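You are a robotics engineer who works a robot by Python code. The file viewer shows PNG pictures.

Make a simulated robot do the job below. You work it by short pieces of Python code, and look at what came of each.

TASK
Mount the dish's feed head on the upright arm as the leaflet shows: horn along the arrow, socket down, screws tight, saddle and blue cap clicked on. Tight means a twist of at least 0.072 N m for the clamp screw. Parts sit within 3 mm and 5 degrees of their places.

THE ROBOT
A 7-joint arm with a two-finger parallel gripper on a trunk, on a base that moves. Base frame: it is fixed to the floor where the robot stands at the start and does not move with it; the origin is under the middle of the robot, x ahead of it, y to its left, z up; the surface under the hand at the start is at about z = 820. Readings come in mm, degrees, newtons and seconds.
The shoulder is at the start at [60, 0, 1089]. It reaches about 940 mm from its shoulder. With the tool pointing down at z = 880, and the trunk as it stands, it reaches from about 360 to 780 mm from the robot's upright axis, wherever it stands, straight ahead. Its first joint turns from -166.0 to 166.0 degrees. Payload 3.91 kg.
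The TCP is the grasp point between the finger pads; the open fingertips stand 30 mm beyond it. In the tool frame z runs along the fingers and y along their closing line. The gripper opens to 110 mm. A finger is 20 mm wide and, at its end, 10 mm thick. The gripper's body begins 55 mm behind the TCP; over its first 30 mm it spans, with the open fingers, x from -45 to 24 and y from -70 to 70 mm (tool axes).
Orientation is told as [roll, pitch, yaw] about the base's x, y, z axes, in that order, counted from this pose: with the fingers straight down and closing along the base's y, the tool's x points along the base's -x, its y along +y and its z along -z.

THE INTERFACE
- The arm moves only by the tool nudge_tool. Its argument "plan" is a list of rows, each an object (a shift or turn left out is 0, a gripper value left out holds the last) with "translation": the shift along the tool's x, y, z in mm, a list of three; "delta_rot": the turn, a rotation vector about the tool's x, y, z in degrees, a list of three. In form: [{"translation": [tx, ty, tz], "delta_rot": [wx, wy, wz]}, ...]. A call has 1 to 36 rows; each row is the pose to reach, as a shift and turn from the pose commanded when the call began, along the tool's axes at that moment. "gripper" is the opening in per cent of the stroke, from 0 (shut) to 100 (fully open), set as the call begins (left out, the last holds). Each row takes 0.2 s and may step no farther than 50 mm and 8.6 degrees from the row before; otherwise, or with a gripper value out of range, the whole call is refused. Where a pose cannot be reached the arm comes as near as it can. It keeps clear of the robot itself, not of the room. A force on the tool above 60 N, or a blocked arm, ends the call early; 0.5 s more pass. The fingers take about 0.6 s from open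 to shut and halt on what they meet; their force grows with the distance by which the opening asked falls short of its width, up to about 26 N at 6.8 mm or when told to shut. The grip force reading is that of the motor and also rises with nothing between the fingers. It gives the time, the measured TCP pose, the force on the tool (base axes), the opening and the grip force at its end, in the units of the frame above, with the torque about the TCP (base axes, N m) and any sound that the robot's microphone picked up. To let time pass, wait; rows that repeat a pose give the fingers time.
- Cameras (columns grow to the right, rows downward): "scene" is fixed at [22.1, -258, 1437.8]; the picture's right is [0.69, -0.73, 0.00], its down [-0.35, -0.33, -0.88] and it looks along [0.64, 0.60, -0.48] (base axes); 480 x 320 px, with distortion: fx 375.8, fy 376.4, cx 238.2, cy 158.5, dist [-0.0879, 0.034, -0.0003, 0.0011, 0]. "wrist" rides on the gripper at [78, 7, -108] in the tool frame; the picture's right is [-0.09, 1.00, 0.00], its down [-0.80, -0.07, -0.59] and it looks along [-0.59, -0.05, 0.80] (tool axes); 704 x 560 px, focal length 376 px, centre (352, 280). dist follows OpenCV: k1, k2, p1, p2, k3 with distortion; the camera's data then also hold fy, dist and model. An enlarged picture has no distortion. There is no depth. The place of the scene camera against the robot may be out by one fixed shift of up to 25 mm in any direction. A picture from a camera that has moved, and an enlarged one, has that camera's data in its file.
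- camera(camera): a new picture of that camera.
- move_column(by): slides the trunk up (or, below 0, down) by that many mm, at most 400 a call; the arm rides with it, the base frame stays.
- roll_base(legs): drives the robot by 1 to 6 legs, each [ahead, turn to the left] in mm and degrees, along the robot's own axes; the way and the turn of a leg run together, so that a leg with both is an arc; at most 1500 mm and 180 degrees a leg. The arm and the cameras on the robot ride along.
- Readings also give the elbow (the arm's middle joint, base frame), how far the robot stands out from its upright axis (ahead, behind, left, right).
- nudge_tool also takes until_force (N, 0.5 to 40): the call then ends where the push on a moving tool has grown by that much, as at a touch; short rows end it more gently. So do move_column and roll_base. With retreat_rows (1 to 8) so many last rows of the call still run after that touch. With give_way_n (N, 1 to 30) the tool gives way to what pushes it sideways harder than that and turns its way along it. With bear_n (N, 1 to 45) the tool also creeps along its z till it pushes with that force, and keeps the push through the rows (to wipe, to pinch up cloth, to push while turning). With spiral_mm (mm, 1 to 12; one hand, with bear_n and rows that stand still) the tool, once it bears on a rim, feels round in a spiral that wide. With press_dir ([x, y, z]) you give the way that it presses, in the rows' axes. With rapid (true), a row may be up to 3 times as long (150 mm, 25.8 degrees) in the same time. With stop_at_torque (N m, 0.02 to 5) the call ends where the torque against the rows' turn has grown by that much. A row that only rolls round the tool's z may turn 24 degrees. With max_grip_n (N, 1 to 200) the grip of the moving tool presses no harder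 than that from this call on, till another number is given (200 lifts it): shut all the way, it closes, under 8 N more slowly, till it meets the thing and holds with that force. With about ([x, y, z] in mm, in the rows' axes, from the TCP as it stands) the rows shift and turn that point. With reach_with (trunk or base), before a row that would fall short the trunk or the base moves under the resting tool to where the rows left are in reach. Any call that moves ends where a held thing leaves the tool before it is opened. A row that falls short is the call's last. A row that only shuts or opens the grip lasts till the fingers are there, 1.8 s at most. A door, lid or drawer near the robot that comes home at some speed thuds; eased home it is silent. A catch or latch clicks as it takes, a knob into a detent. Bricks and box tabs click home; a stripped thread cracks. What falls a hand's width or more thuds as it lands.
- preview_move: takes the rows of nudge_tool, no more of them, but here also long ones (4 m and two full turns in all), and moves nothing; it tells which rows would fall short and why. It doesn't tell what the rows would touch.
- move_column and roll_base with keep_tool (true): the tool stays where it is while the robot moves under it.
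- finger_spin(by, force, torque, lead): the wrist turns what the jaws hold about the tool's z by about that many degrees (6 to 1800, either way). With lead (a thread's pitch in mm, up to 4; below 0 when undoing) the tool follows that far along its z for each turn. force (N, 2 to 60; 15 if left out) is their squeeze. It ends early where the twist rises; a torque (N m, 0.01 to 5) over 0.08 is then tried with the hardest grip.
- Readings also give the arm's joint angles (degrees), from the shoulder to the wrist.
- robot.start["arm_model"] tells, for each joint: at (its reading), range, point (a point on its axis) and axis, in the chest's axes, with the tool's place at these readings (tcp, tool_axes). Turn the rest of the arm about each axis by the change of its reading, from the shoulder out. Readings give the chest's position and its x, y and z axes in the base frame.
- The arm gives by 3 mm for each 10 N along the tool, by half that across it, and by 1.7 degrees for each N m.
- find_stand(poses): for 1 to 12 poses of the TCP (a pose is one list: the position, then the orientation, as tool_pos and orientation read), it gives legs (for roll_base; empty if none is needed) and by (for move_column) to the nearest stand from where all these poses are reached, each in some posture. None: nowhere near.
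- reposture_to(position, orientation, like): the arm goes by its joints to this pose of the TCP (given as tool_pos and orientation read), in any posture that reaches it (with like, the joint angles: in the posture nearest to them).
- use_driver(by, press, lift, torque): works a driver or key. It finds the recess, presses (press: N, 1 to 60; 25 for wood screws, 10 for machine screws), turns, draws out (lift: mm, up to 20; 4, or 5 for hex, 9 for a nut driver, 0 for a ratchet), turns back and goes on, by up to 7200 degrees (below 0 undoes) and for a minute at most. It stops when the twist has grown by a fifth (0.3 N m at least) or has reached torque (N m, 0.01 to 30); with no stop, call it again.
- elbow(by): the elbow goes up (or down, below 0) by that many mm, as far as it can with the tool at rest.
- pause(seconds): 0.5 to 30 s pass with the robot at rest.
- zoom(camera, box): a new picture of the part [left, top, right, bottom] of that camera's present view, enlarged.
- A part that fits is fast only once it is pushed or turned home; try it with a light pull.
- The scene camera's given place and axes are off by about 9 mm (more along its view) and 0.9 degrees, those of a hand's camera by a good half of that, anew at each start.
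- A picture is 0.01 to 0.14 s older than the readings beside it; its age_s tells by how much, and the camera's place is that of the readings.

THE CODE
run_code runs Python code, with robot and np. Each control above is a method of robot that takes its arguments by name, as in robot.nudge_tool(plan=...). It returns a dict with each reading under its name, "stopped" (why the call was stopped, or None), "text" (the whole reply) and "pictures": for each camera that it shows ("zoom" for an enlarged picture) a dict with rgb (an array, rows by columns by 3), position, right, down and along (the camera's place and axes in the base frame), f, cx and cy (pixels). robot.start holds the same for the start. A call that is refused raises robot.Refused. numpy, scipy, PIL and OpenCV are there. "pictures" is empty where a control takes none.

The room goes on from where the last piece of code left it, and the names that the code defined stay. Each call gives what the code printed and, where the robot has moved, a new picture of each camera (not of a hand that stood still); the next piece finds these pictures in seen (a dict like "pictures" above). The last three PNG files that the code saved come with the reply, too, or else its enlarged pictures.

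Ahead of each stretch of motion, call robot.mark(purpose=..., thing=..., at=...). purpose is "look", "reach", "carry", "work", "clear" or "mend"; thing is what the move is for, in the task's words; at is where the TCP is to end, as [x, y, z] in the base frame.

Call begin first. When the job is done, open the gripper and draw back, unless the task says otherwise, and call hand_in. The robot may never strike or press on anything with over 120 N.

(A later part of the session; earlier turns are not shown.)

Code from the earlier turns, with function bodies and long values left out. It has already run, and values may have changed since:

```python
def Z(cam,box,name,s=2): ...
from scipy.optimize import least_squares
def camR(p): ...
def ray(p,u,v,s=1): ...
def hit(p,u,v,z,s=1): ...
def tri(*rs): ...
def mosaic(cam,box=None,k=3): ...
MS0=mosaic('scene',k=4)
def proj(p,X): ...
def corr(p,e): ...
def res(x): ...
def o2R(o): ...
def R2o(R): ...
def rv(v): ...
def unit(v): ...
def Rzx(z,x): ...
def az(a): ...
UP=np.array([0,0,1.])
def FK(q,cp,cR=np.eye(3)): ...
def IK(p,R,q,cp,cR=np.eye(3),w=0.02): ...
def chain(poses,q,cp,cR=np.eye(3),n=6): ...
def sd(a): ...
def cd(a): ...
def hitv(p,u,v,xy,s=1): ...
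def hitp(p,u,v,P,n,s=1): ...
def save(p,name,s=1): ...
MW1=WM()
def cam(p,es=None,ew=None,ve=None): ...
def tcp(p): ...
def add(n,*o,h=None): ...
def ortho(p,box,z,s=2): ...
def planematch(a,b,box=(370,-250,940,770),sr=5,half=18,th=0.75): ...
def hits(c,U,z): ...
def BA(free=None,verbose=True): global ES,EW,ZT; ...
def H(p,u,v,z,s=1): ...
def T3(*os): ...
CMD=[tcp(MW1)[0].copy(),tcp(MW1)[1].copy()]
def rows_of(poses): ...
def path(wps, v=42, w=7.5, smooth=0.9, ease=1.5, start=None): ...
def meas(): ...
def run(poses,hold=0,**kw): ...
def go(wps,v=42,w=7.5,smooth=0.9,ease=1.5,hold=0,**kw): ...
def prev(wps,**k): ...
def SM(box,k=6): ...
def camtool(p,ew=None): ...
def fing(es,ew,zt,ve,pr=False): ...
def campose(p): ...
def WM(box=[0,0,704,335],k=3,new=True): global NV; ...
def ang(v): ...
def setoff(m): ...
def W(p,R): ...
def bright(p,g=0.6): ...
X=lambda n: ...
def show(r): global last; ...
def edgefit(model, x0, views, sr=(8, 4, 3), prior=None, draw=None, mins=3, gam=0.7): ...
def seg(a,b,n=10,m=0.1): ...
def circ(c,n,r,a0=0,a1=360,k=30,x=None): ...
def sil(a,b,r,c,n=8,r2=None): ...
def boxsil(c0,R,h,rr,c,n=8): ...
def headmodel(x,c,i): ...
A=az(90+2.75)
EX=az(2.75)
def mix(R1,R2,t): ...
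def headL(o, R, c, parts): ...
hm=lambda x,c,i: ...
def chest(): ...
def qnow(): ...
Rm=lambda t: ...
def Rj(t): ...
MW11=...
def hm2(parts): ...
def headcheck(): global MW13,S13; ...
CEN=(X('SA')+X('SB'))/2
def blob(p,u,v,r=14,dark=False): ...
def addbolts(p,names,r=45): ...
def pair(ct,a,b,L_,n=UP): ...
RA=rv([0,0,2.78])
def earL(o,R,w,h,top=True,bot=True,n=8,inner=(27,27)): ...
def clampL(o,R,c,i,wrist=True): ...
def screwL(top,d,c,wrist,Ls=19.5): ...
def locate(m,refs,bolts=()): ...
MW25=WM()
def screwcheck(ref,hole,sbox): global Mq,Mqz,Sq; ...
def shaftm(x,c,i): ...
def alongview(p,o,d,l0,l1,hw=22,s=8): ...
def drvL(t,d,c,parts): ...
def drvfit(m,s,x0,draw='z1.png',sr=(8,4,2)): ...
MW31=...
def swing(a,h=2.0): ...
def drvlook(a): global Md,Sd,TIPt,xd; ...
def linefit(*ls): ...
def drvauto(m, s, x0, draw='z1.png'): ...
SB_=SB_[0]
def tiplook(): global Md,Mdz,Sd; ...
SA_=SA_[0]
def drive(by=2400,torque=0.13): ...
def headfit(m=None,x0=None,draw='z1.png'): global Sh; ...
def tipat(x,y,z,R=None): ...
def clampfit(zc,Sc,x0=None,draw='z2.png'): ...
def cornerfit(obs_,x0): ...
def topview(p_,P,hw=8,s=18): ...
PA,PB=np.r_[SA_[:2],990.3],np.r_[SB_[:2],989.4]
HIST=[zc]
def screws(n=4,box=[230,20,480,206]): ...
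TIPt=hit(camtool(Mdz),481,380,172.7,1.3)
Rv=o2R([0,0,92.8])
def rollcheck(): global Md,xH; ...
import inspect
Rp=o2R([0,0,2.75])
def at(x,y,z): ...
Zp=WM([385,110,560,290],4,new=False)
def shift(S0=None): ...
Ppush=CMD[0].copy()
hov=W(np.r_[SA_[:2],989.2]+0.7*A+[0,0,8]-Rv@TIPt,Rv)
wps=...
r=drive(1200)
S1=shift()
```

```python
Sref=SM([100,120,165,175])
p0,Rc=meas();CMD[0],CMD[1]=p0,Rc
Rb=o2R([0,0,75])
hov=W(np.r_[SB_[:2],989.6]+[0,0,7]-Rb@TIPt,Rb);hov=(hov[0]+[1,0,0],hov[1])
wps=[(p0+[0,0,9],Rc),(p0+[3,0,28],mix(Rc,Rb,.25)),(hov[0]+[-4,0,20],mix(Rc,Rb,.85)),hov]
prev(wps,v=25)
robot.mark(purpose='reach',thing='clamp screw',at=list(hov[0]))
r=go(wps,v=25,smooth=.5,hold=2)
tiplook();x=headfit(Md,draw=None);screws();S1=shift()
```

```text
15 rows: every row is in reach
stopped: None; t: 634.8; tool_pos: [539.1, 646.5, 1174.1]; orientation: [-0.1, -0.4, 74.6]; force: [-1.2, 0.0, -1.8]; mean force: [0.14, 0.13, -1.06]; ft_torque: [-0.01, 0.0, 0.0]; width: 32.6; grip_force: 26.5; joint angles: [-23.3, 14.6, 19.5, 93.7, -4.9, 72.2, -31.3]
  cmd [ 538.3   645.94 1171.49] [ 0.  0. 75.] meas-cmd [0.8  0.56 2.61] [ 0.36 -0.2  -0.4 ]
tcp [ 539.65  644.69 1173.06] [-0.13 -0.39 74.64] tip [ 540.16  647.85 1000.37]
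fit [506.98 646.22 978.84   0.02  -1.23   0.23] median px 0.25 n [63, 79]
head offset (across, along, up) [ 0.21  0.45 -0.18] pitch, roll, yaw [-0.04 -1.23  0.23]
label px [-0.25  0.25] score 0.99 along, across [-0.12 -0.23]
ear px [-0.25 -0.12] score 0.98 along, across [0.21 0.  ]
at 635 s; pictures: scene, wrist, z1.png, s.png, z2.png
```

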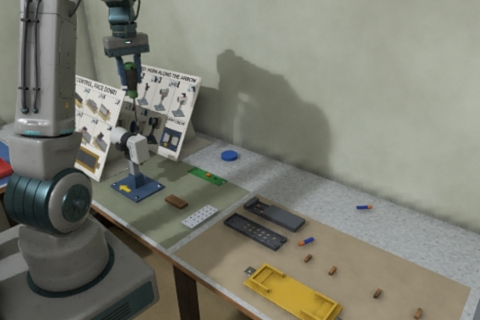

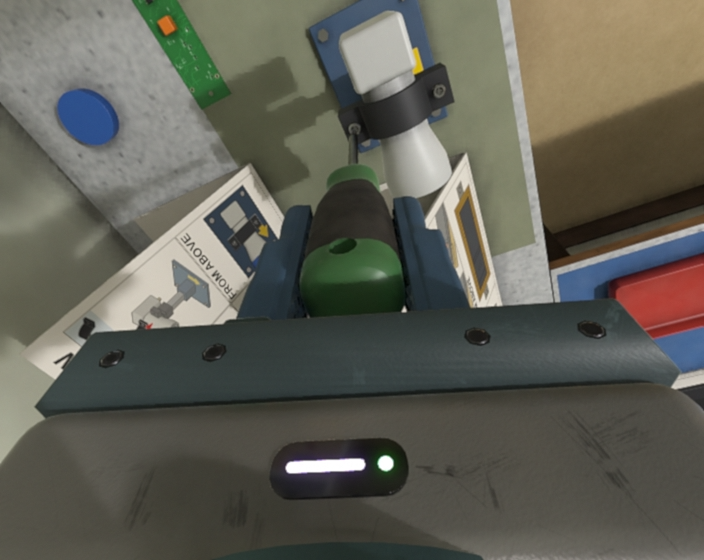

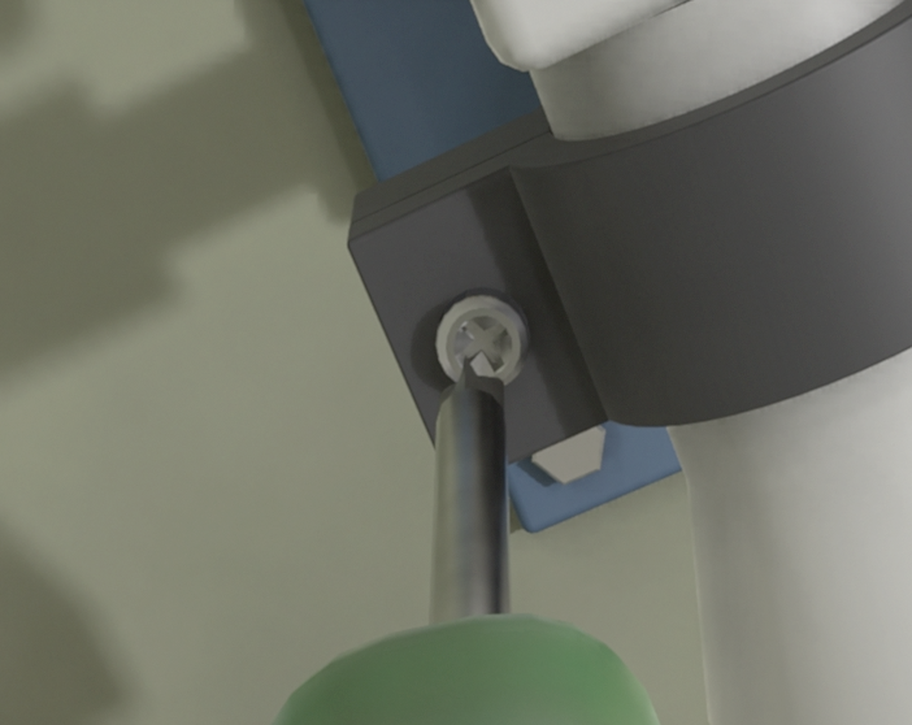

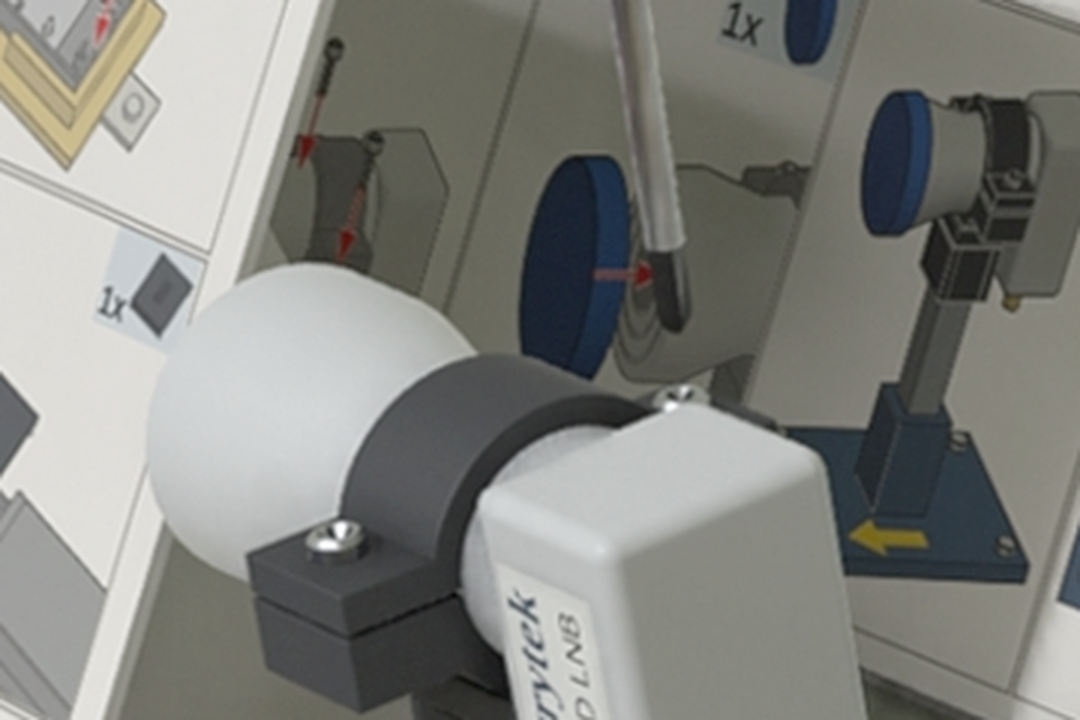

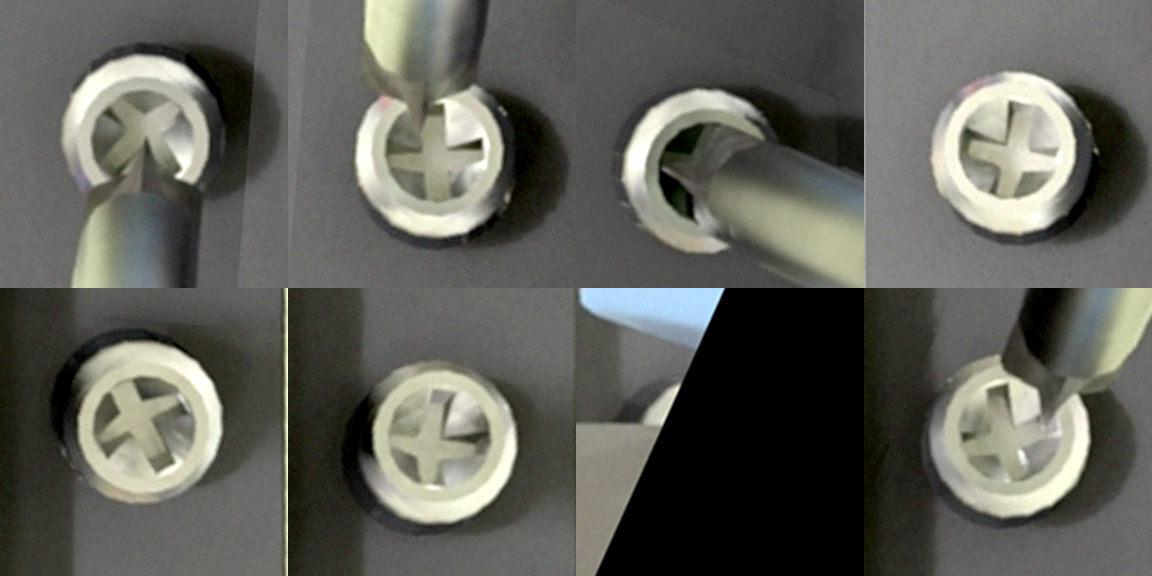

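```python
robot.mark(purpose='work',thing='clamp screw',at=list(CMD[0]+[0,0,-13]))
r=go([(CMD[0]+[-0.4,0,-4.5],None)],v=3,hold=1)
r=drive(900);print(r['text'][-120:])
tiplook();x=headfit(Md,draw=None);screws();S1=shift()
```

```text
stopped: None; t: 635.9; tool_pos: [537.8, 646.1, 1169.0]; orientation: [-0.1, -0.4, 74.5]; force: [-0.3, -0.4, -0.7]; ft_torque: [-0.04, 0.01, -0.02]; width: 32.6; grip_force: 26.2; joint angles: [-23.3, 14.7, 19.4, 94.3, -4.9, 71.5, -31.2]
  cmd [ 537.9   645.94 1166.99] [ 0.  0. 75.] meas-cmd [-0.1   0.16  2.01] [ 0.36 -0.2  -0.5 ]
stopped: the twist has grown; t: 669.5; tool_pos: [537.5, 647.5, 1158.8]; orientation: [-0.1, 0.2, 20.6]; force: [0.0, 0.1, -1.4]; ft_torque: [0.02, -0.03, 0.02]; width: 33.7; grip_force: 25.6; joint angles: [-29.4, 15.2, 12.6, 94.7, -3.5, 70.7, 21.8]; turned: 231.0
chest axes: [[1.0, -0.0055, 0.0], [0.0055, 1.0, -0.0001], [0.0, 0.0001, 1.0]]
turned: 231.0
stopped: the twist has grown
tcp [ 539.22  648.11 1158.45] [-0.18  0.21 20.41] tip [540.46 648.78 985.75]
fit [506.7  642.14 979.    -0.23   1.73  -0.1 ] median px 0.32 n [60, 67]
head offset (across, along, up) [-0.27 -3.62 -0.01] pitch, roll, yaw [-0.15  1.74 -0.1 ]
label px [2.5  0.88] score 0.49 along, across [-1.68  0.2 ]
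ear px [ 0.   -1.12] score 0.98 along, across [1.04 0.7 ]
at 671 s; pictures: scene, wrist, z1.png, s.png, z2.png
```

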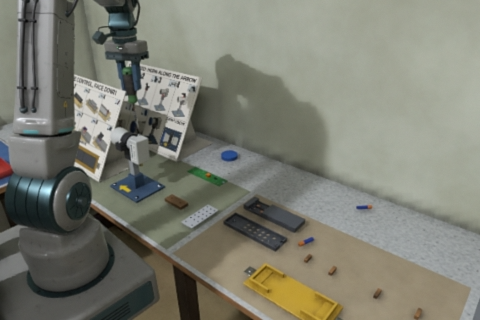

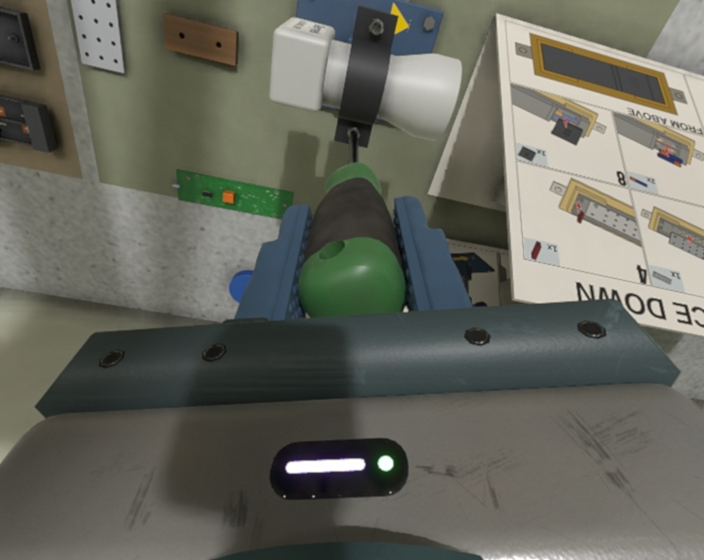

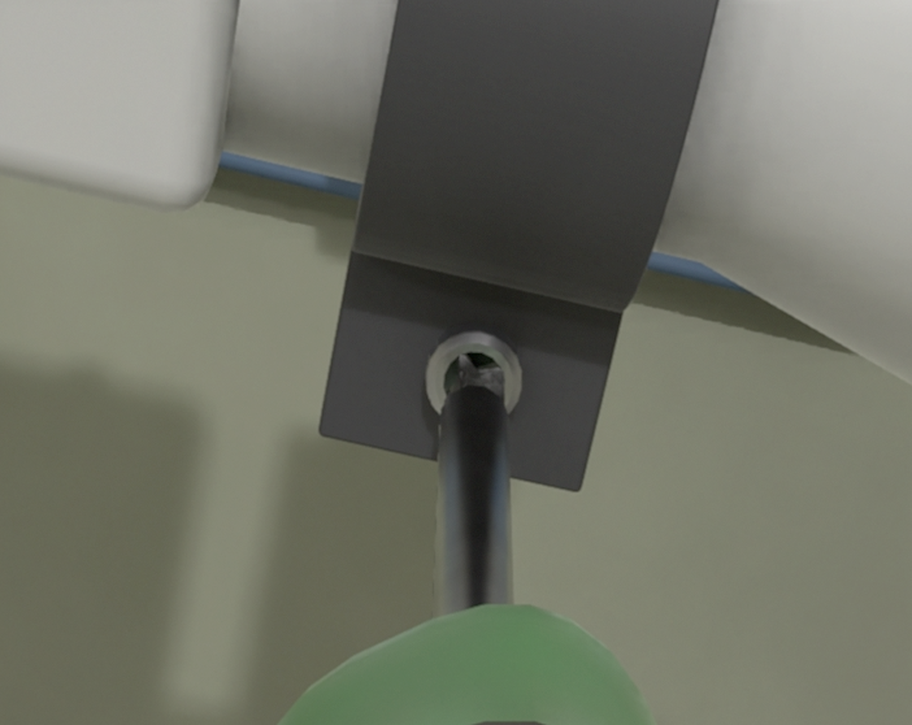

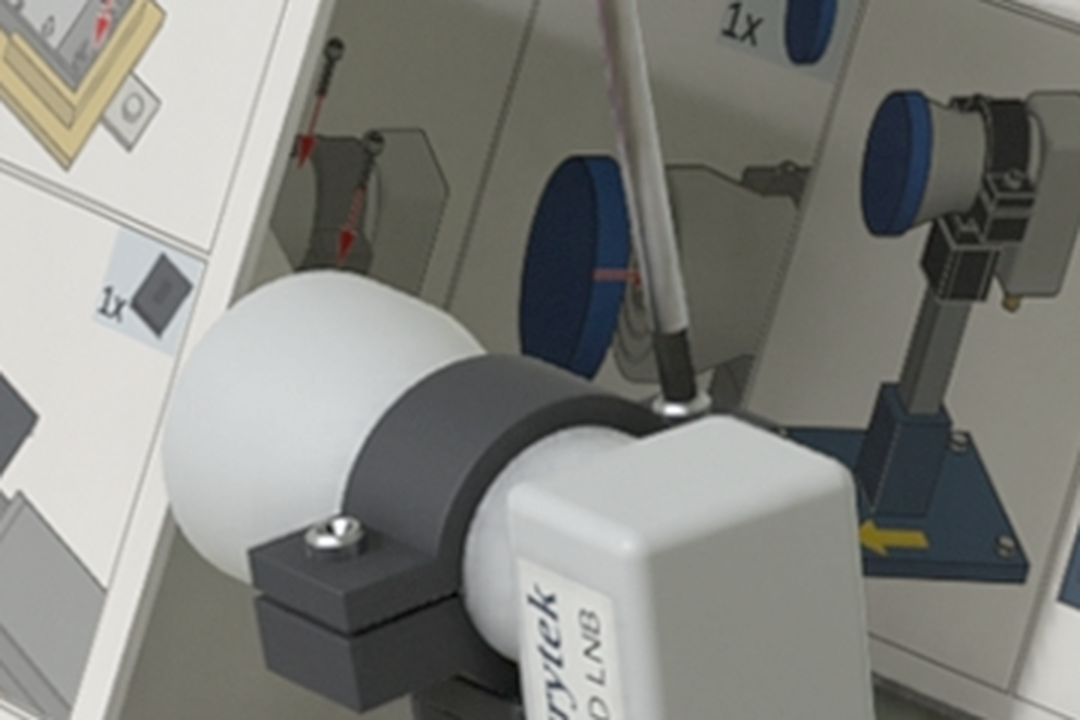

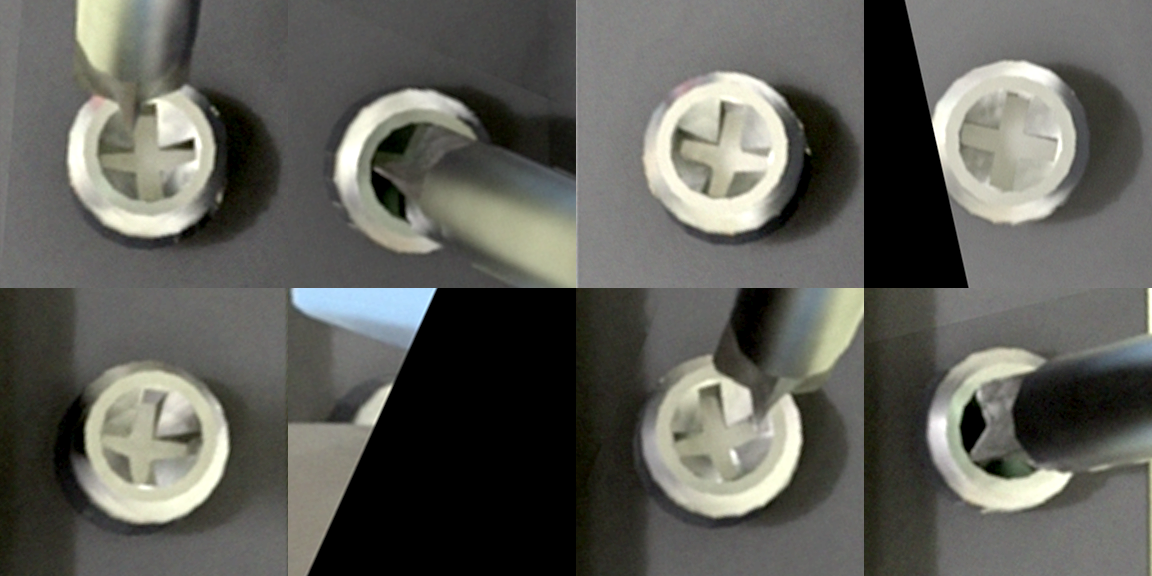

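```python
Sref=SM([100,120,165,175])
p0,Rc=meas();CMD[0],CMD[1]=p0,Rc
Ppush=W(at(1.5,-90,1010),Rp)[0]
wps=[(p0+[0,0,10],Rc),(W(at(34,-14,1176),Rp)[0],mix(Rc,Rp,.15)),(W(at(34,-74,1165),Rp)[0],mix(Rc,Rp,.5)),(W(at(2,-96,1100),Rp)[0],Rp),W(at(1.5,-94,1045),Rp),(Ppush,Rp)]
P=path(wps[:1],v=6,ease=1)[:-1];P=P+path(wps,v=36,smooth=.6,start=P[-1])
robot.mark(purpose='mend',thing='feed head',at=list(Ppush))
r=run(P,hold=1)
Md=Mp=WM([300,0,704,335],3);locate(Mp,[MW31,MW1,MW25,MW11,MS0]);print(RA.T@(tcp(Mp)[0]-CEN))
screws(box=[480,70,660,310]);S1=shift();save(bright(S1,.7),'a.png',2);x=headfit(None,draw=None)
```

```text
stopped: None; t: 673.8; tool_pos: [511.4, 557.4, 1013.7]; orientation: [0.2, 0.3, 2.8]; force: [-0.5, -0.9, -0.8]; ft_torque: [-0.02, -0.01, -0.01]; width: 33.7; grip_force: 25.8; joint angles: [-25.0, 14.8, 7.9, 121.7, -2.6, 43.9, 31.5]
  cmd [ 509.84  556.3  1012.19] [0.   0.   2.75] meas-cmd [1.56 1.1  1.51] [0.19 0.31 0.05]
(1, 69) 7 median 0.45; 
ES [ -8.23  -0.02 -14.32   0.41  -0.     0.93] EW [-0.19  6.02 -3.42  0.13 -0.2   0.02] ZT 819.49
{69: array([ 0.41, -0.55,  0.31, -0.02,  0.01,  0.02])}
[ 511.87  557.46 1015.56] [0.06 0.27 2.73]
[  0.79 -88.44  37.55]
label px [-0.38 -0.25] score 0.98 along, across [0.35 0.04]
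ear px [0. 0.] score 1.00 along, across [-0. -0.]
fit [506.94 640.99 979.11  -0.44   4.12   0.2 ] median px 0.27 n [53]
head offset (across, along, up) [-0.08 -4.77  0.09] pitch, roll, yaw [-0.24  4.13  0.2 ]
at 674 s; pictures: scene, wrist, z2.png, a.png
```

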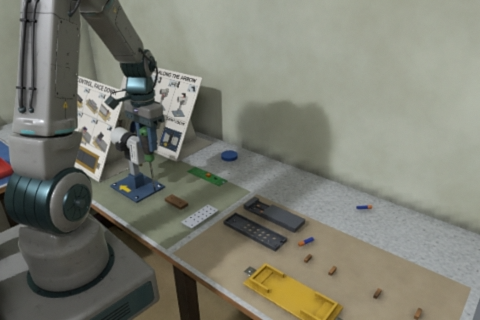

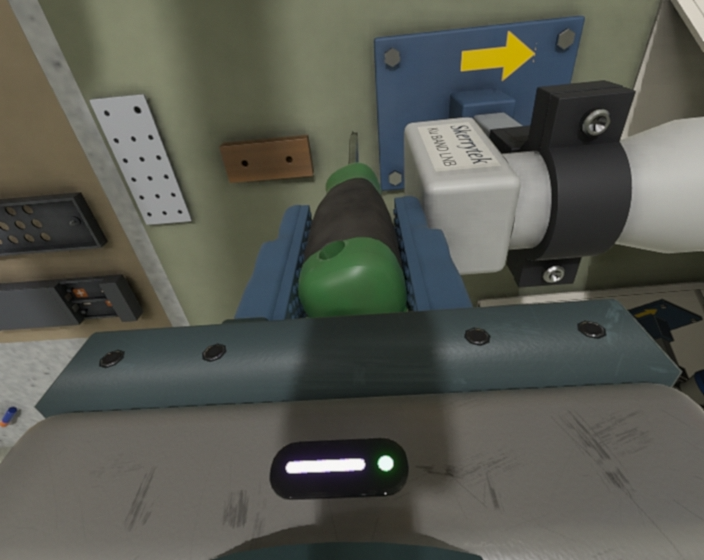

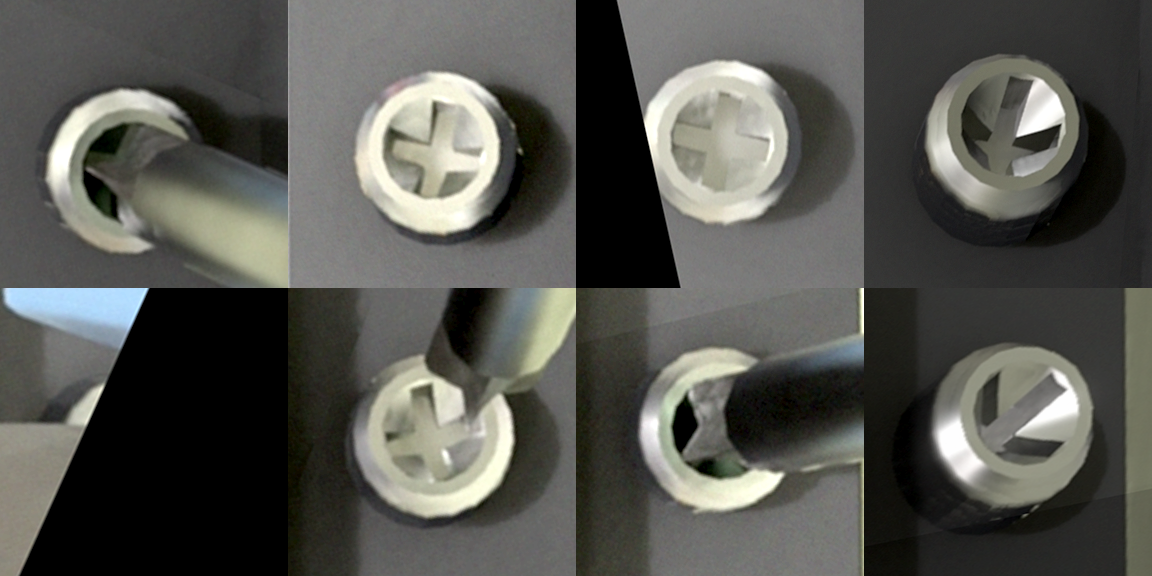

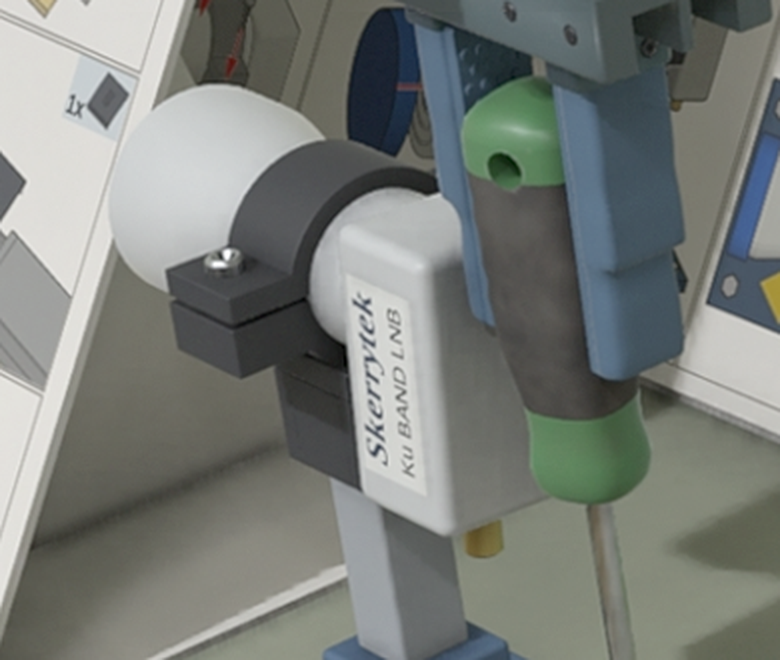

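```python
Zp0=Zp
Zp=WM([385,100,560,280],4,new=False);save(bright(Zp,.7),'a.png',1.4)
Sh=SM([100,120,165,175])
x=edgefit(hm2(['bhs','bn']),np.r_[CEN+[0,0,1]-4.5*A,A*3.5],[Sh,Mp],sr=(5,3,2),prior=[.5,2,.5,1,3,1],draw='z1.png');print(RA.T@(x[:3]-CEN-[0,0,1]),RA.T@x[3:])
def hx(al,ro): return np.r_[CEN+[0,0,1]+al*A,A*ro]
def inhead(P,x): return RA.T@(rv(x[3:6]).T@(P-x[:3]))
x0_=hx(-2.09,-1.1)
for uv in [(215,138),(496,108),(689,312),(327,346)]:
    n=rv(x0_[3:])@EX;print(inhead(hitp(Zp0,*uv,x0_[:3]-22.2*n,n,1.4),x0_))
```

```text
fit [506.79 641.72 978.98  -0.07   3.29   0.29] median px 0.24 n [53, 24]
[-0.19 -4.04 -0.04] [0.09 3.29 0.29]
[-22.22 -46.83 -59.67]
[-22.21 -20.85 -60.69]
[-22.21 -21.92  -4.76]
[-22.22 -47.4   -4.5 ]
at 674 s; pictures: a.png, z1.png
```

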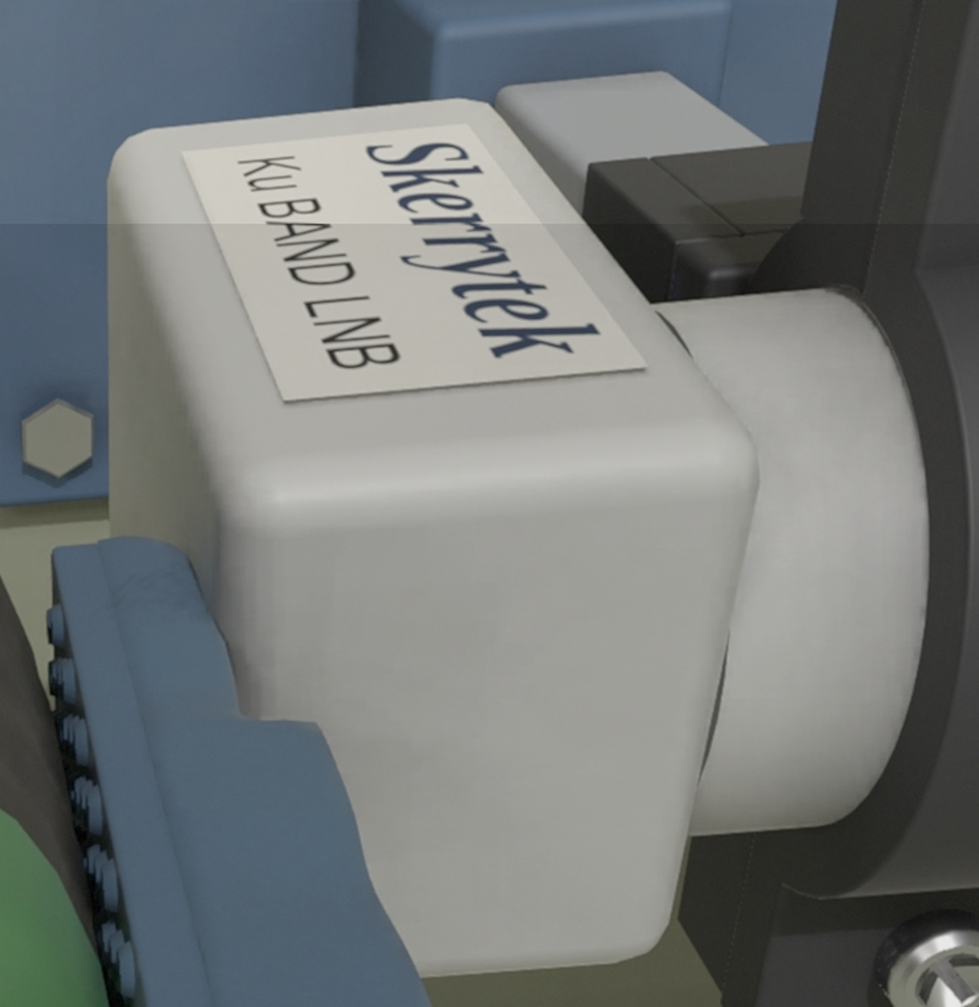

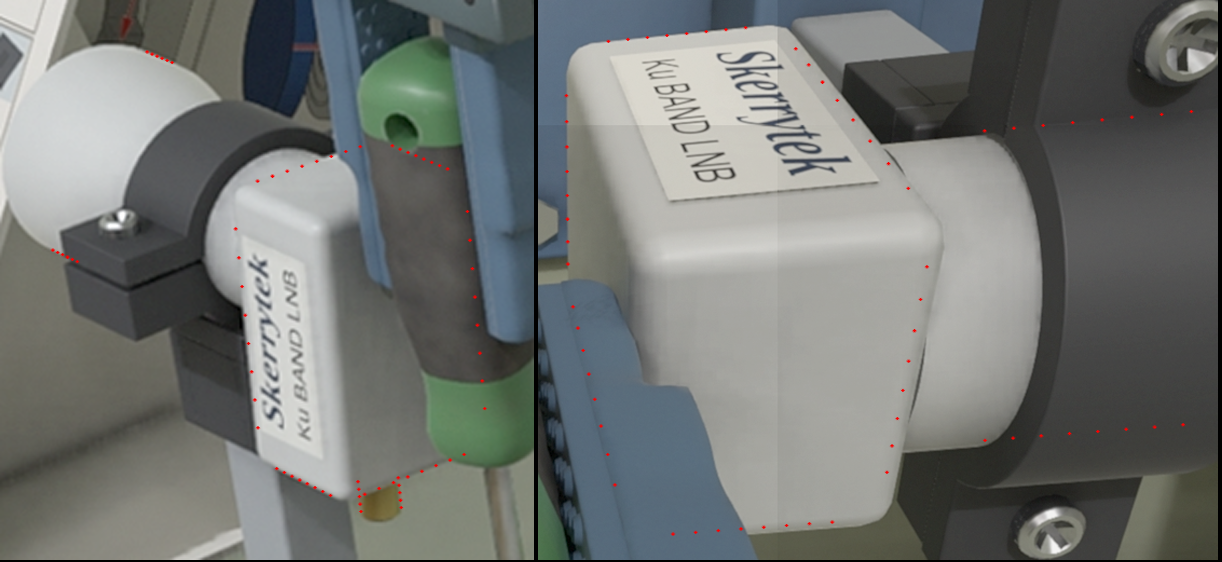

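```python
LB=[]
for uv in [(215,138),(496,108),(689,312),(327,346)]:
    n=rv(x0_[3:])@EX;LB.append(inhead(hitp(cam(Zp0),*uv,x0_[:3]-22.6*n,n,1.4),x0_));print(LB[-1])
LB=np.array(LB);U=np.array([(182,153),(468,123),(646,367),(283,400)])/1.4
def f(q):
    x=hx(*q);return (proj(cam(Zp),(rv(x[3:])@RA@LB.T).T+x[:3])-U).ravel()
s_=least_squares(f,[-4,3]);print(s_.x,s_.fun)
Sref=SM([100,120,165,175])
robot.mark(purpose='mend',thing='feed head',at=list(Ppush+8*A))
r=go([(Ppush+8*A,None)],v=1.0,hold=3,until_force=14)
S1=shift();save(bright(S1,.7),'a.png',2)
```

```text
[-22.63 -51.2  -36.91]
[-22.61 -27.24 -37.6 ]
[-22.61 -28.24  14.44]
[-22.63 -51.7   14.51]
[-4.33  2.95] [ 0.8   1.98 -0.33  2.45 -0.05  2.69  0.43  1.98]
stopped: stopped in row 11: the force on the tool changed by as much as was asked; the commanded pose now lies on the row's line, as far along as the tool got; t: 676.7; tool_pos: [509.9, 558.1, 1013.7]; orientation: [-0.8, 0.3, 2.6]; force: [-0.4, -4.7, -1.0]; ft_torque: [-0.07, 0.03, -0.01]; width: 33.9; grip_force: 26.1; joint angles: [-25.7, 15.2, 7.7, 121.2, -3.6, 44.5, 32.8]
  cmd [ 509.9  558.1 1013.7] [-0.8  0.3  2.6] meas-cmd [0. 0. 0.] [0. 0. 0.]
label px [-0.62 -0.12] score 0.99 along, across [ 0.34 -0.11]
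ear px [-0.12  0.  ] score 1.00 along, across [ 0.05 -0.04]
at 677 s; pictures: scene, wrist, a.png
```

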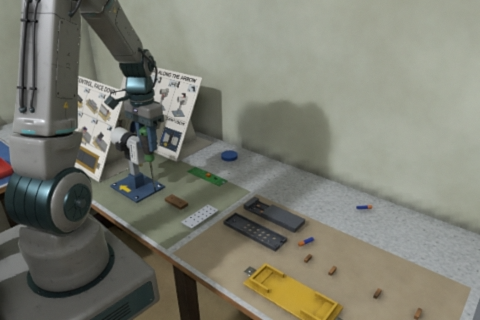

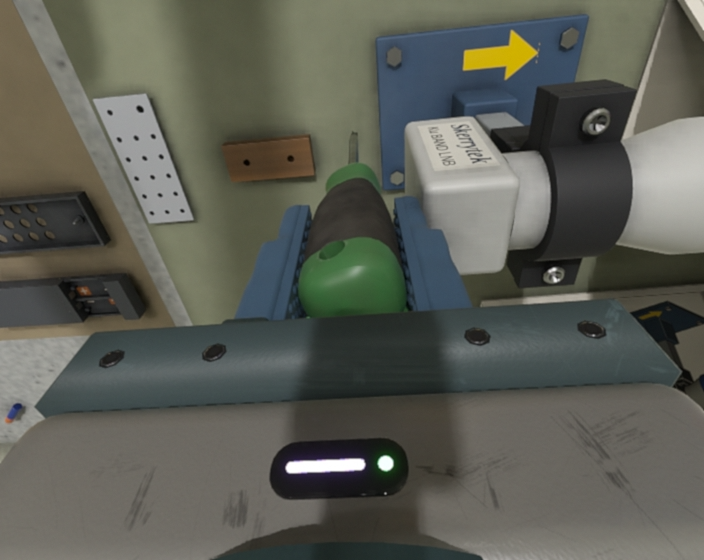

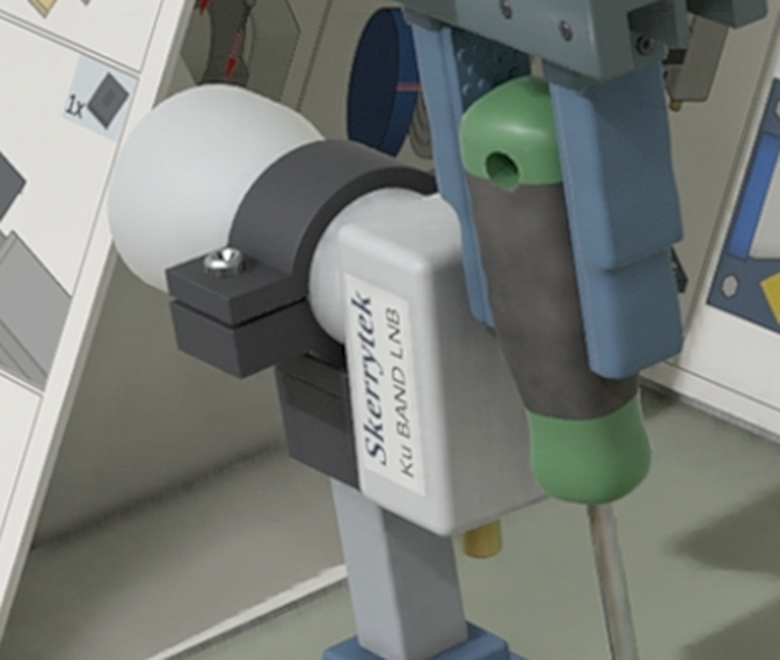

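```python
Rb=o2R([0,0,-68])
TIP1=TIPt+o2R([0,0,20.4]).T@np.array([-.4,-.7,0]);print(TIP1)
SB=np.r_[SB_[:2],989.2]
hov=(SB+[0,0,6]-Rb@TIP1-[1.0,-0.2,0],Rb)
wps=[(Ppush+[0,0,4]-3*A,Rp),W(at(1,-95,1050),Rp),(W(at(6,-92,1110),Rp)[0],mix(Rp,Rb,.2)),(W(at(35,-66,1175),Rp)[0],mix(Rp,Rb,.6)),(hov[0]+[0,0,10]-6*A,hov[1]),hov]
prev(wps)
robot.mark(purpose='mend',thing='clamp screw',at=list(hov[0]))
r=go(wps,hold=2)
tiplook()
```

```text
[ -1.4    0.22 172.7 ]
13 rows: every row is in reach
stopped: None; t: 679.9; tool_pos: [539.8, 649.2, 1169.6]; orientation: [0.1, 0.3, -67.8]; force: [-0.1, -0.4, 0.0]; mean force: [0.48, 0.59, -1.13]; ft_torque: [0.05, 0.0, 0.01]; width: 33.6; grip_force: 25.9; joint angles: [-35.9, 14.8, 4.6, 93.1, -1.0, 72.0, 108.2]
  cmd [ 538.15  649.14 1167.9 ] [  0.   0. -68.] meas-cmd [1.65 0.06 1.7 ] [0.32 0.02 0.2 ]
tcp [ 541.22  651.45 1169.32] [ -0.03   0.11 -67.95] tip [542.46 650.12 996.62]
at 680 s; pictures: scene, wrist, z1.png, s.png
```

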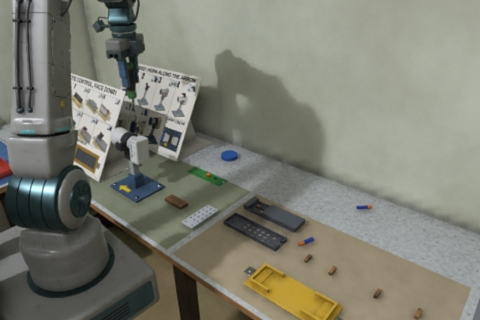

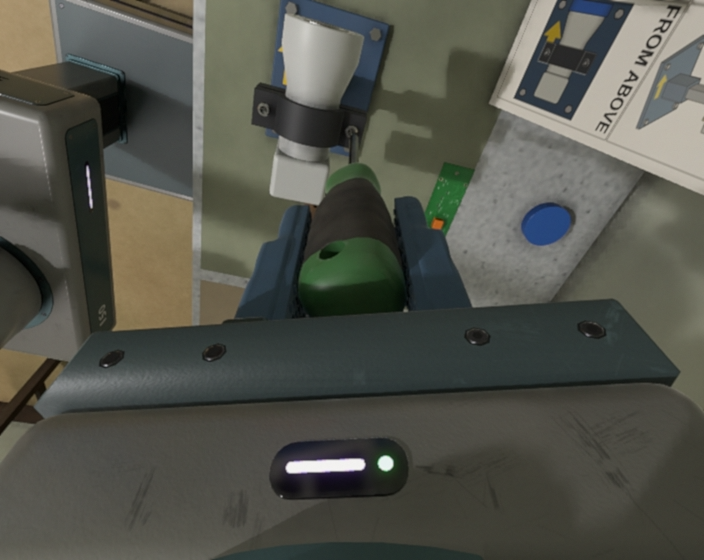

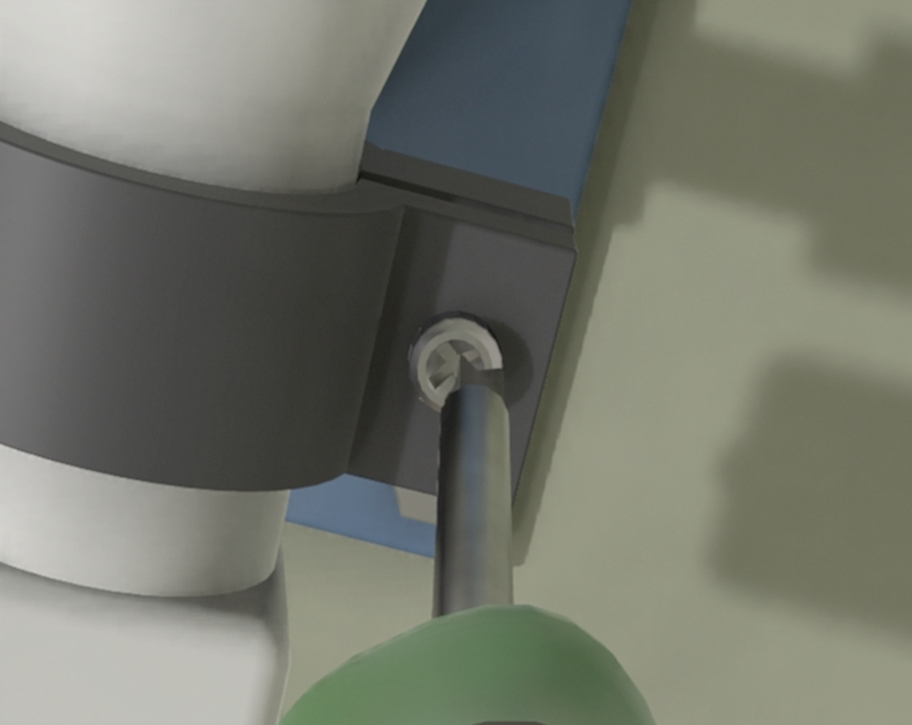

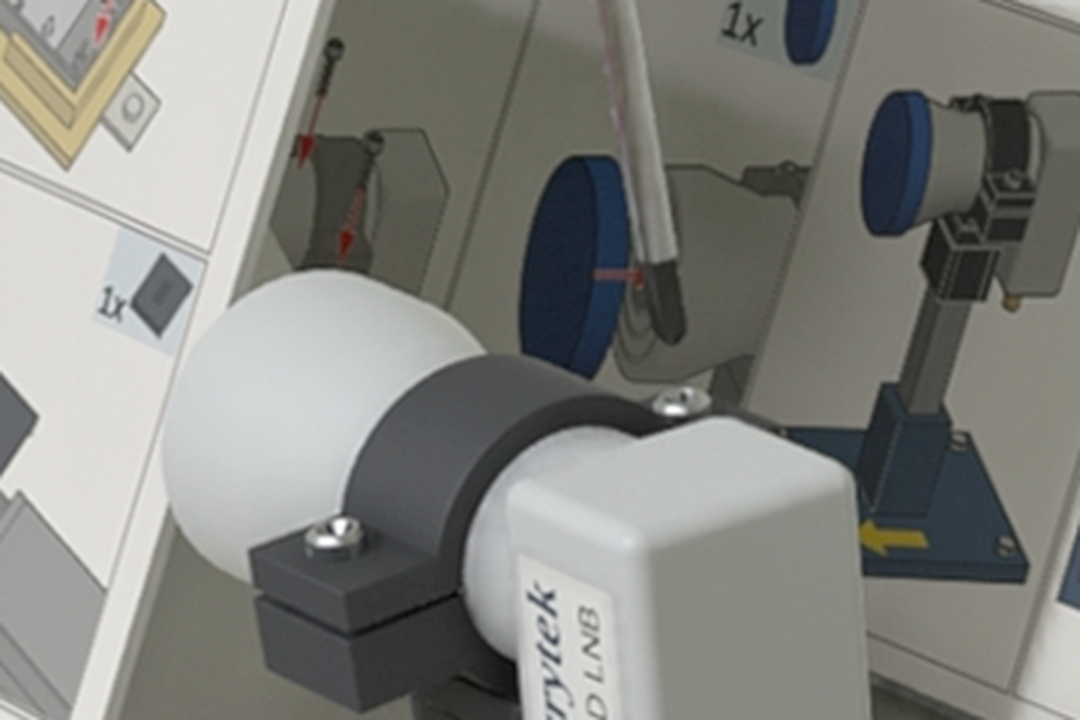

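```python
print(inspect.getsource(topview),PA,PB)
def ring(z,P0,draw=None):
    return edgefit(lambda x,c,i:[circ(np.r_[x,P0[2]],UP,2.75,k=40),circ(np.r_[x,P0[2]],UP,3.4,k=40)],P0[:2],[z],sr=(5,3,2),draw=draw)
zin=HIST[-2];znow=screws()
for z in (zin,znow):
    p,R=tcp(z);print(p,R2o(R))
im=np.concatenate([topview(zin,SB),topview(znow,SB)],1);save(im,'z2.png',2)
```

```text
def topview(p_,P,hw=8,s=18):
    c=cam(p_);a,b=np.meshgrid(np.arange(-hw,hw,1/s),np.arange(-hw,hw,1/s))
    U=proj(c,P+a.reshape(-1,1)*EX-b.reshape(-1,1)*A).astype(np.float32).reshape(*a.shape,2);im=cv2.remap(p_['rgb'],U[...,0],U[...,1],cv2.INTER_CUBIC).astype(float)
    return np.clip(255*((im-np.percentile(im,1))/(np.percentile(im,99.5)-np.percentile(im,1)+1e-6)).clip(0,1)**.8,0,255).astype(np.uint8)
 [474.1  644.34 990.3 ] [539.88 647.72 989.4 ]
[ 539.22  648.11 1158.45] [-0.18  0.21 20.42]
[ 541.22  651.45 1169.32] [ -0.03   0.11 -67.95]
at 680 s; pictures: z2.png
```

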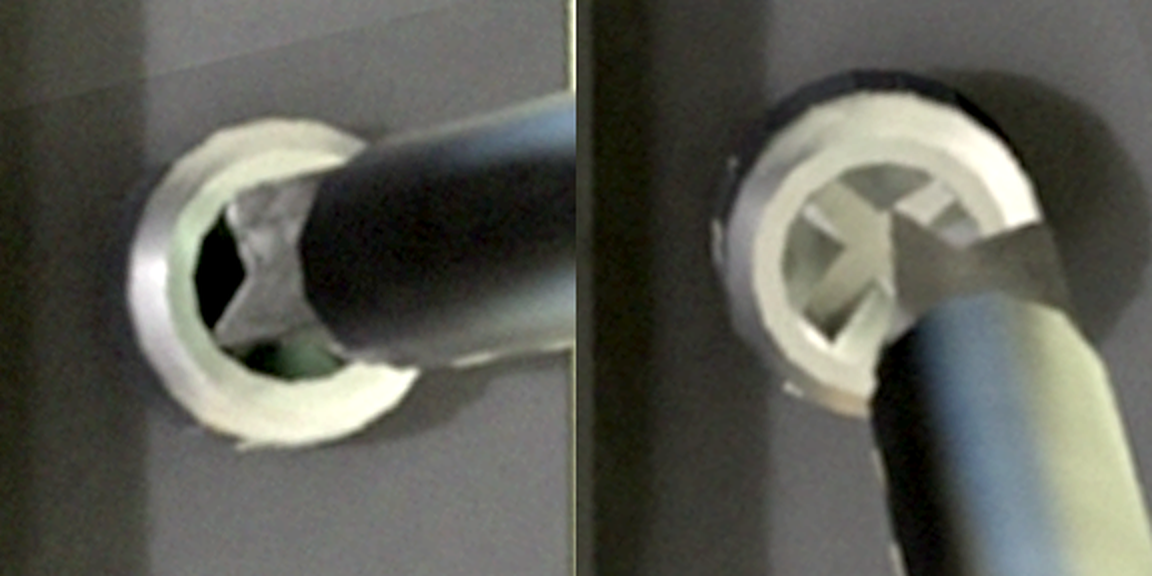

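```python
pin,Rin=tcp(zin);SIN=Rin.T@(SB+.25*EX+.25*A-pin);print(SIN)
pn,Rn=tcp(znow);d=SB+.75*EX+.55*A-Rn@SIN-pn;print(d)
r=go([(CMD[0]+d+[-.3,-.3,3.5],None)],v=2.5,hold=2)
tiplook();znow=screws();save(np.concatenate([topview(zin,SB),topview(znow,SB)],1),'z2.png',2);pn,Rn=tcp(znow);print(SB+.75*EX+.55*A-Rn@SIN-pn)
```

```text
[ -1.41   0.11 169.25]
[ -1.05  -2.15 -10.87]
stopped: None; t: 681.3; tool_pos: [538.1, 648.1, 1161.0]; orientation: [0.2, 0.3, -67.8]; force: [0.4, 0.5, -0.2]; mean force: [-0.08, 0.28, -0.8]; ft_torque: [0.02, 0.02, 0.0]; width: 33.6; grip_force: 25.8; joint angles: [-35.8, 14.7, 4.6, 94.8, -1.0, 70.4, 108.1]
  cmd [ 536.8   646.69 1160.53] [  0.   0. -68.] meas-cmd [1.3  1.41 0.47] [ 0.35 -0.07  0.2 ]
tcp [ 539.29  648.73 1159.94] [ -0.01   0.14 -67.85] tip [540.54 647.51 987.23]
[ 0.87  0.48 -1.48]
at 681 s; pictures: scene, wrist, z1.png, s.png, z2.png
```

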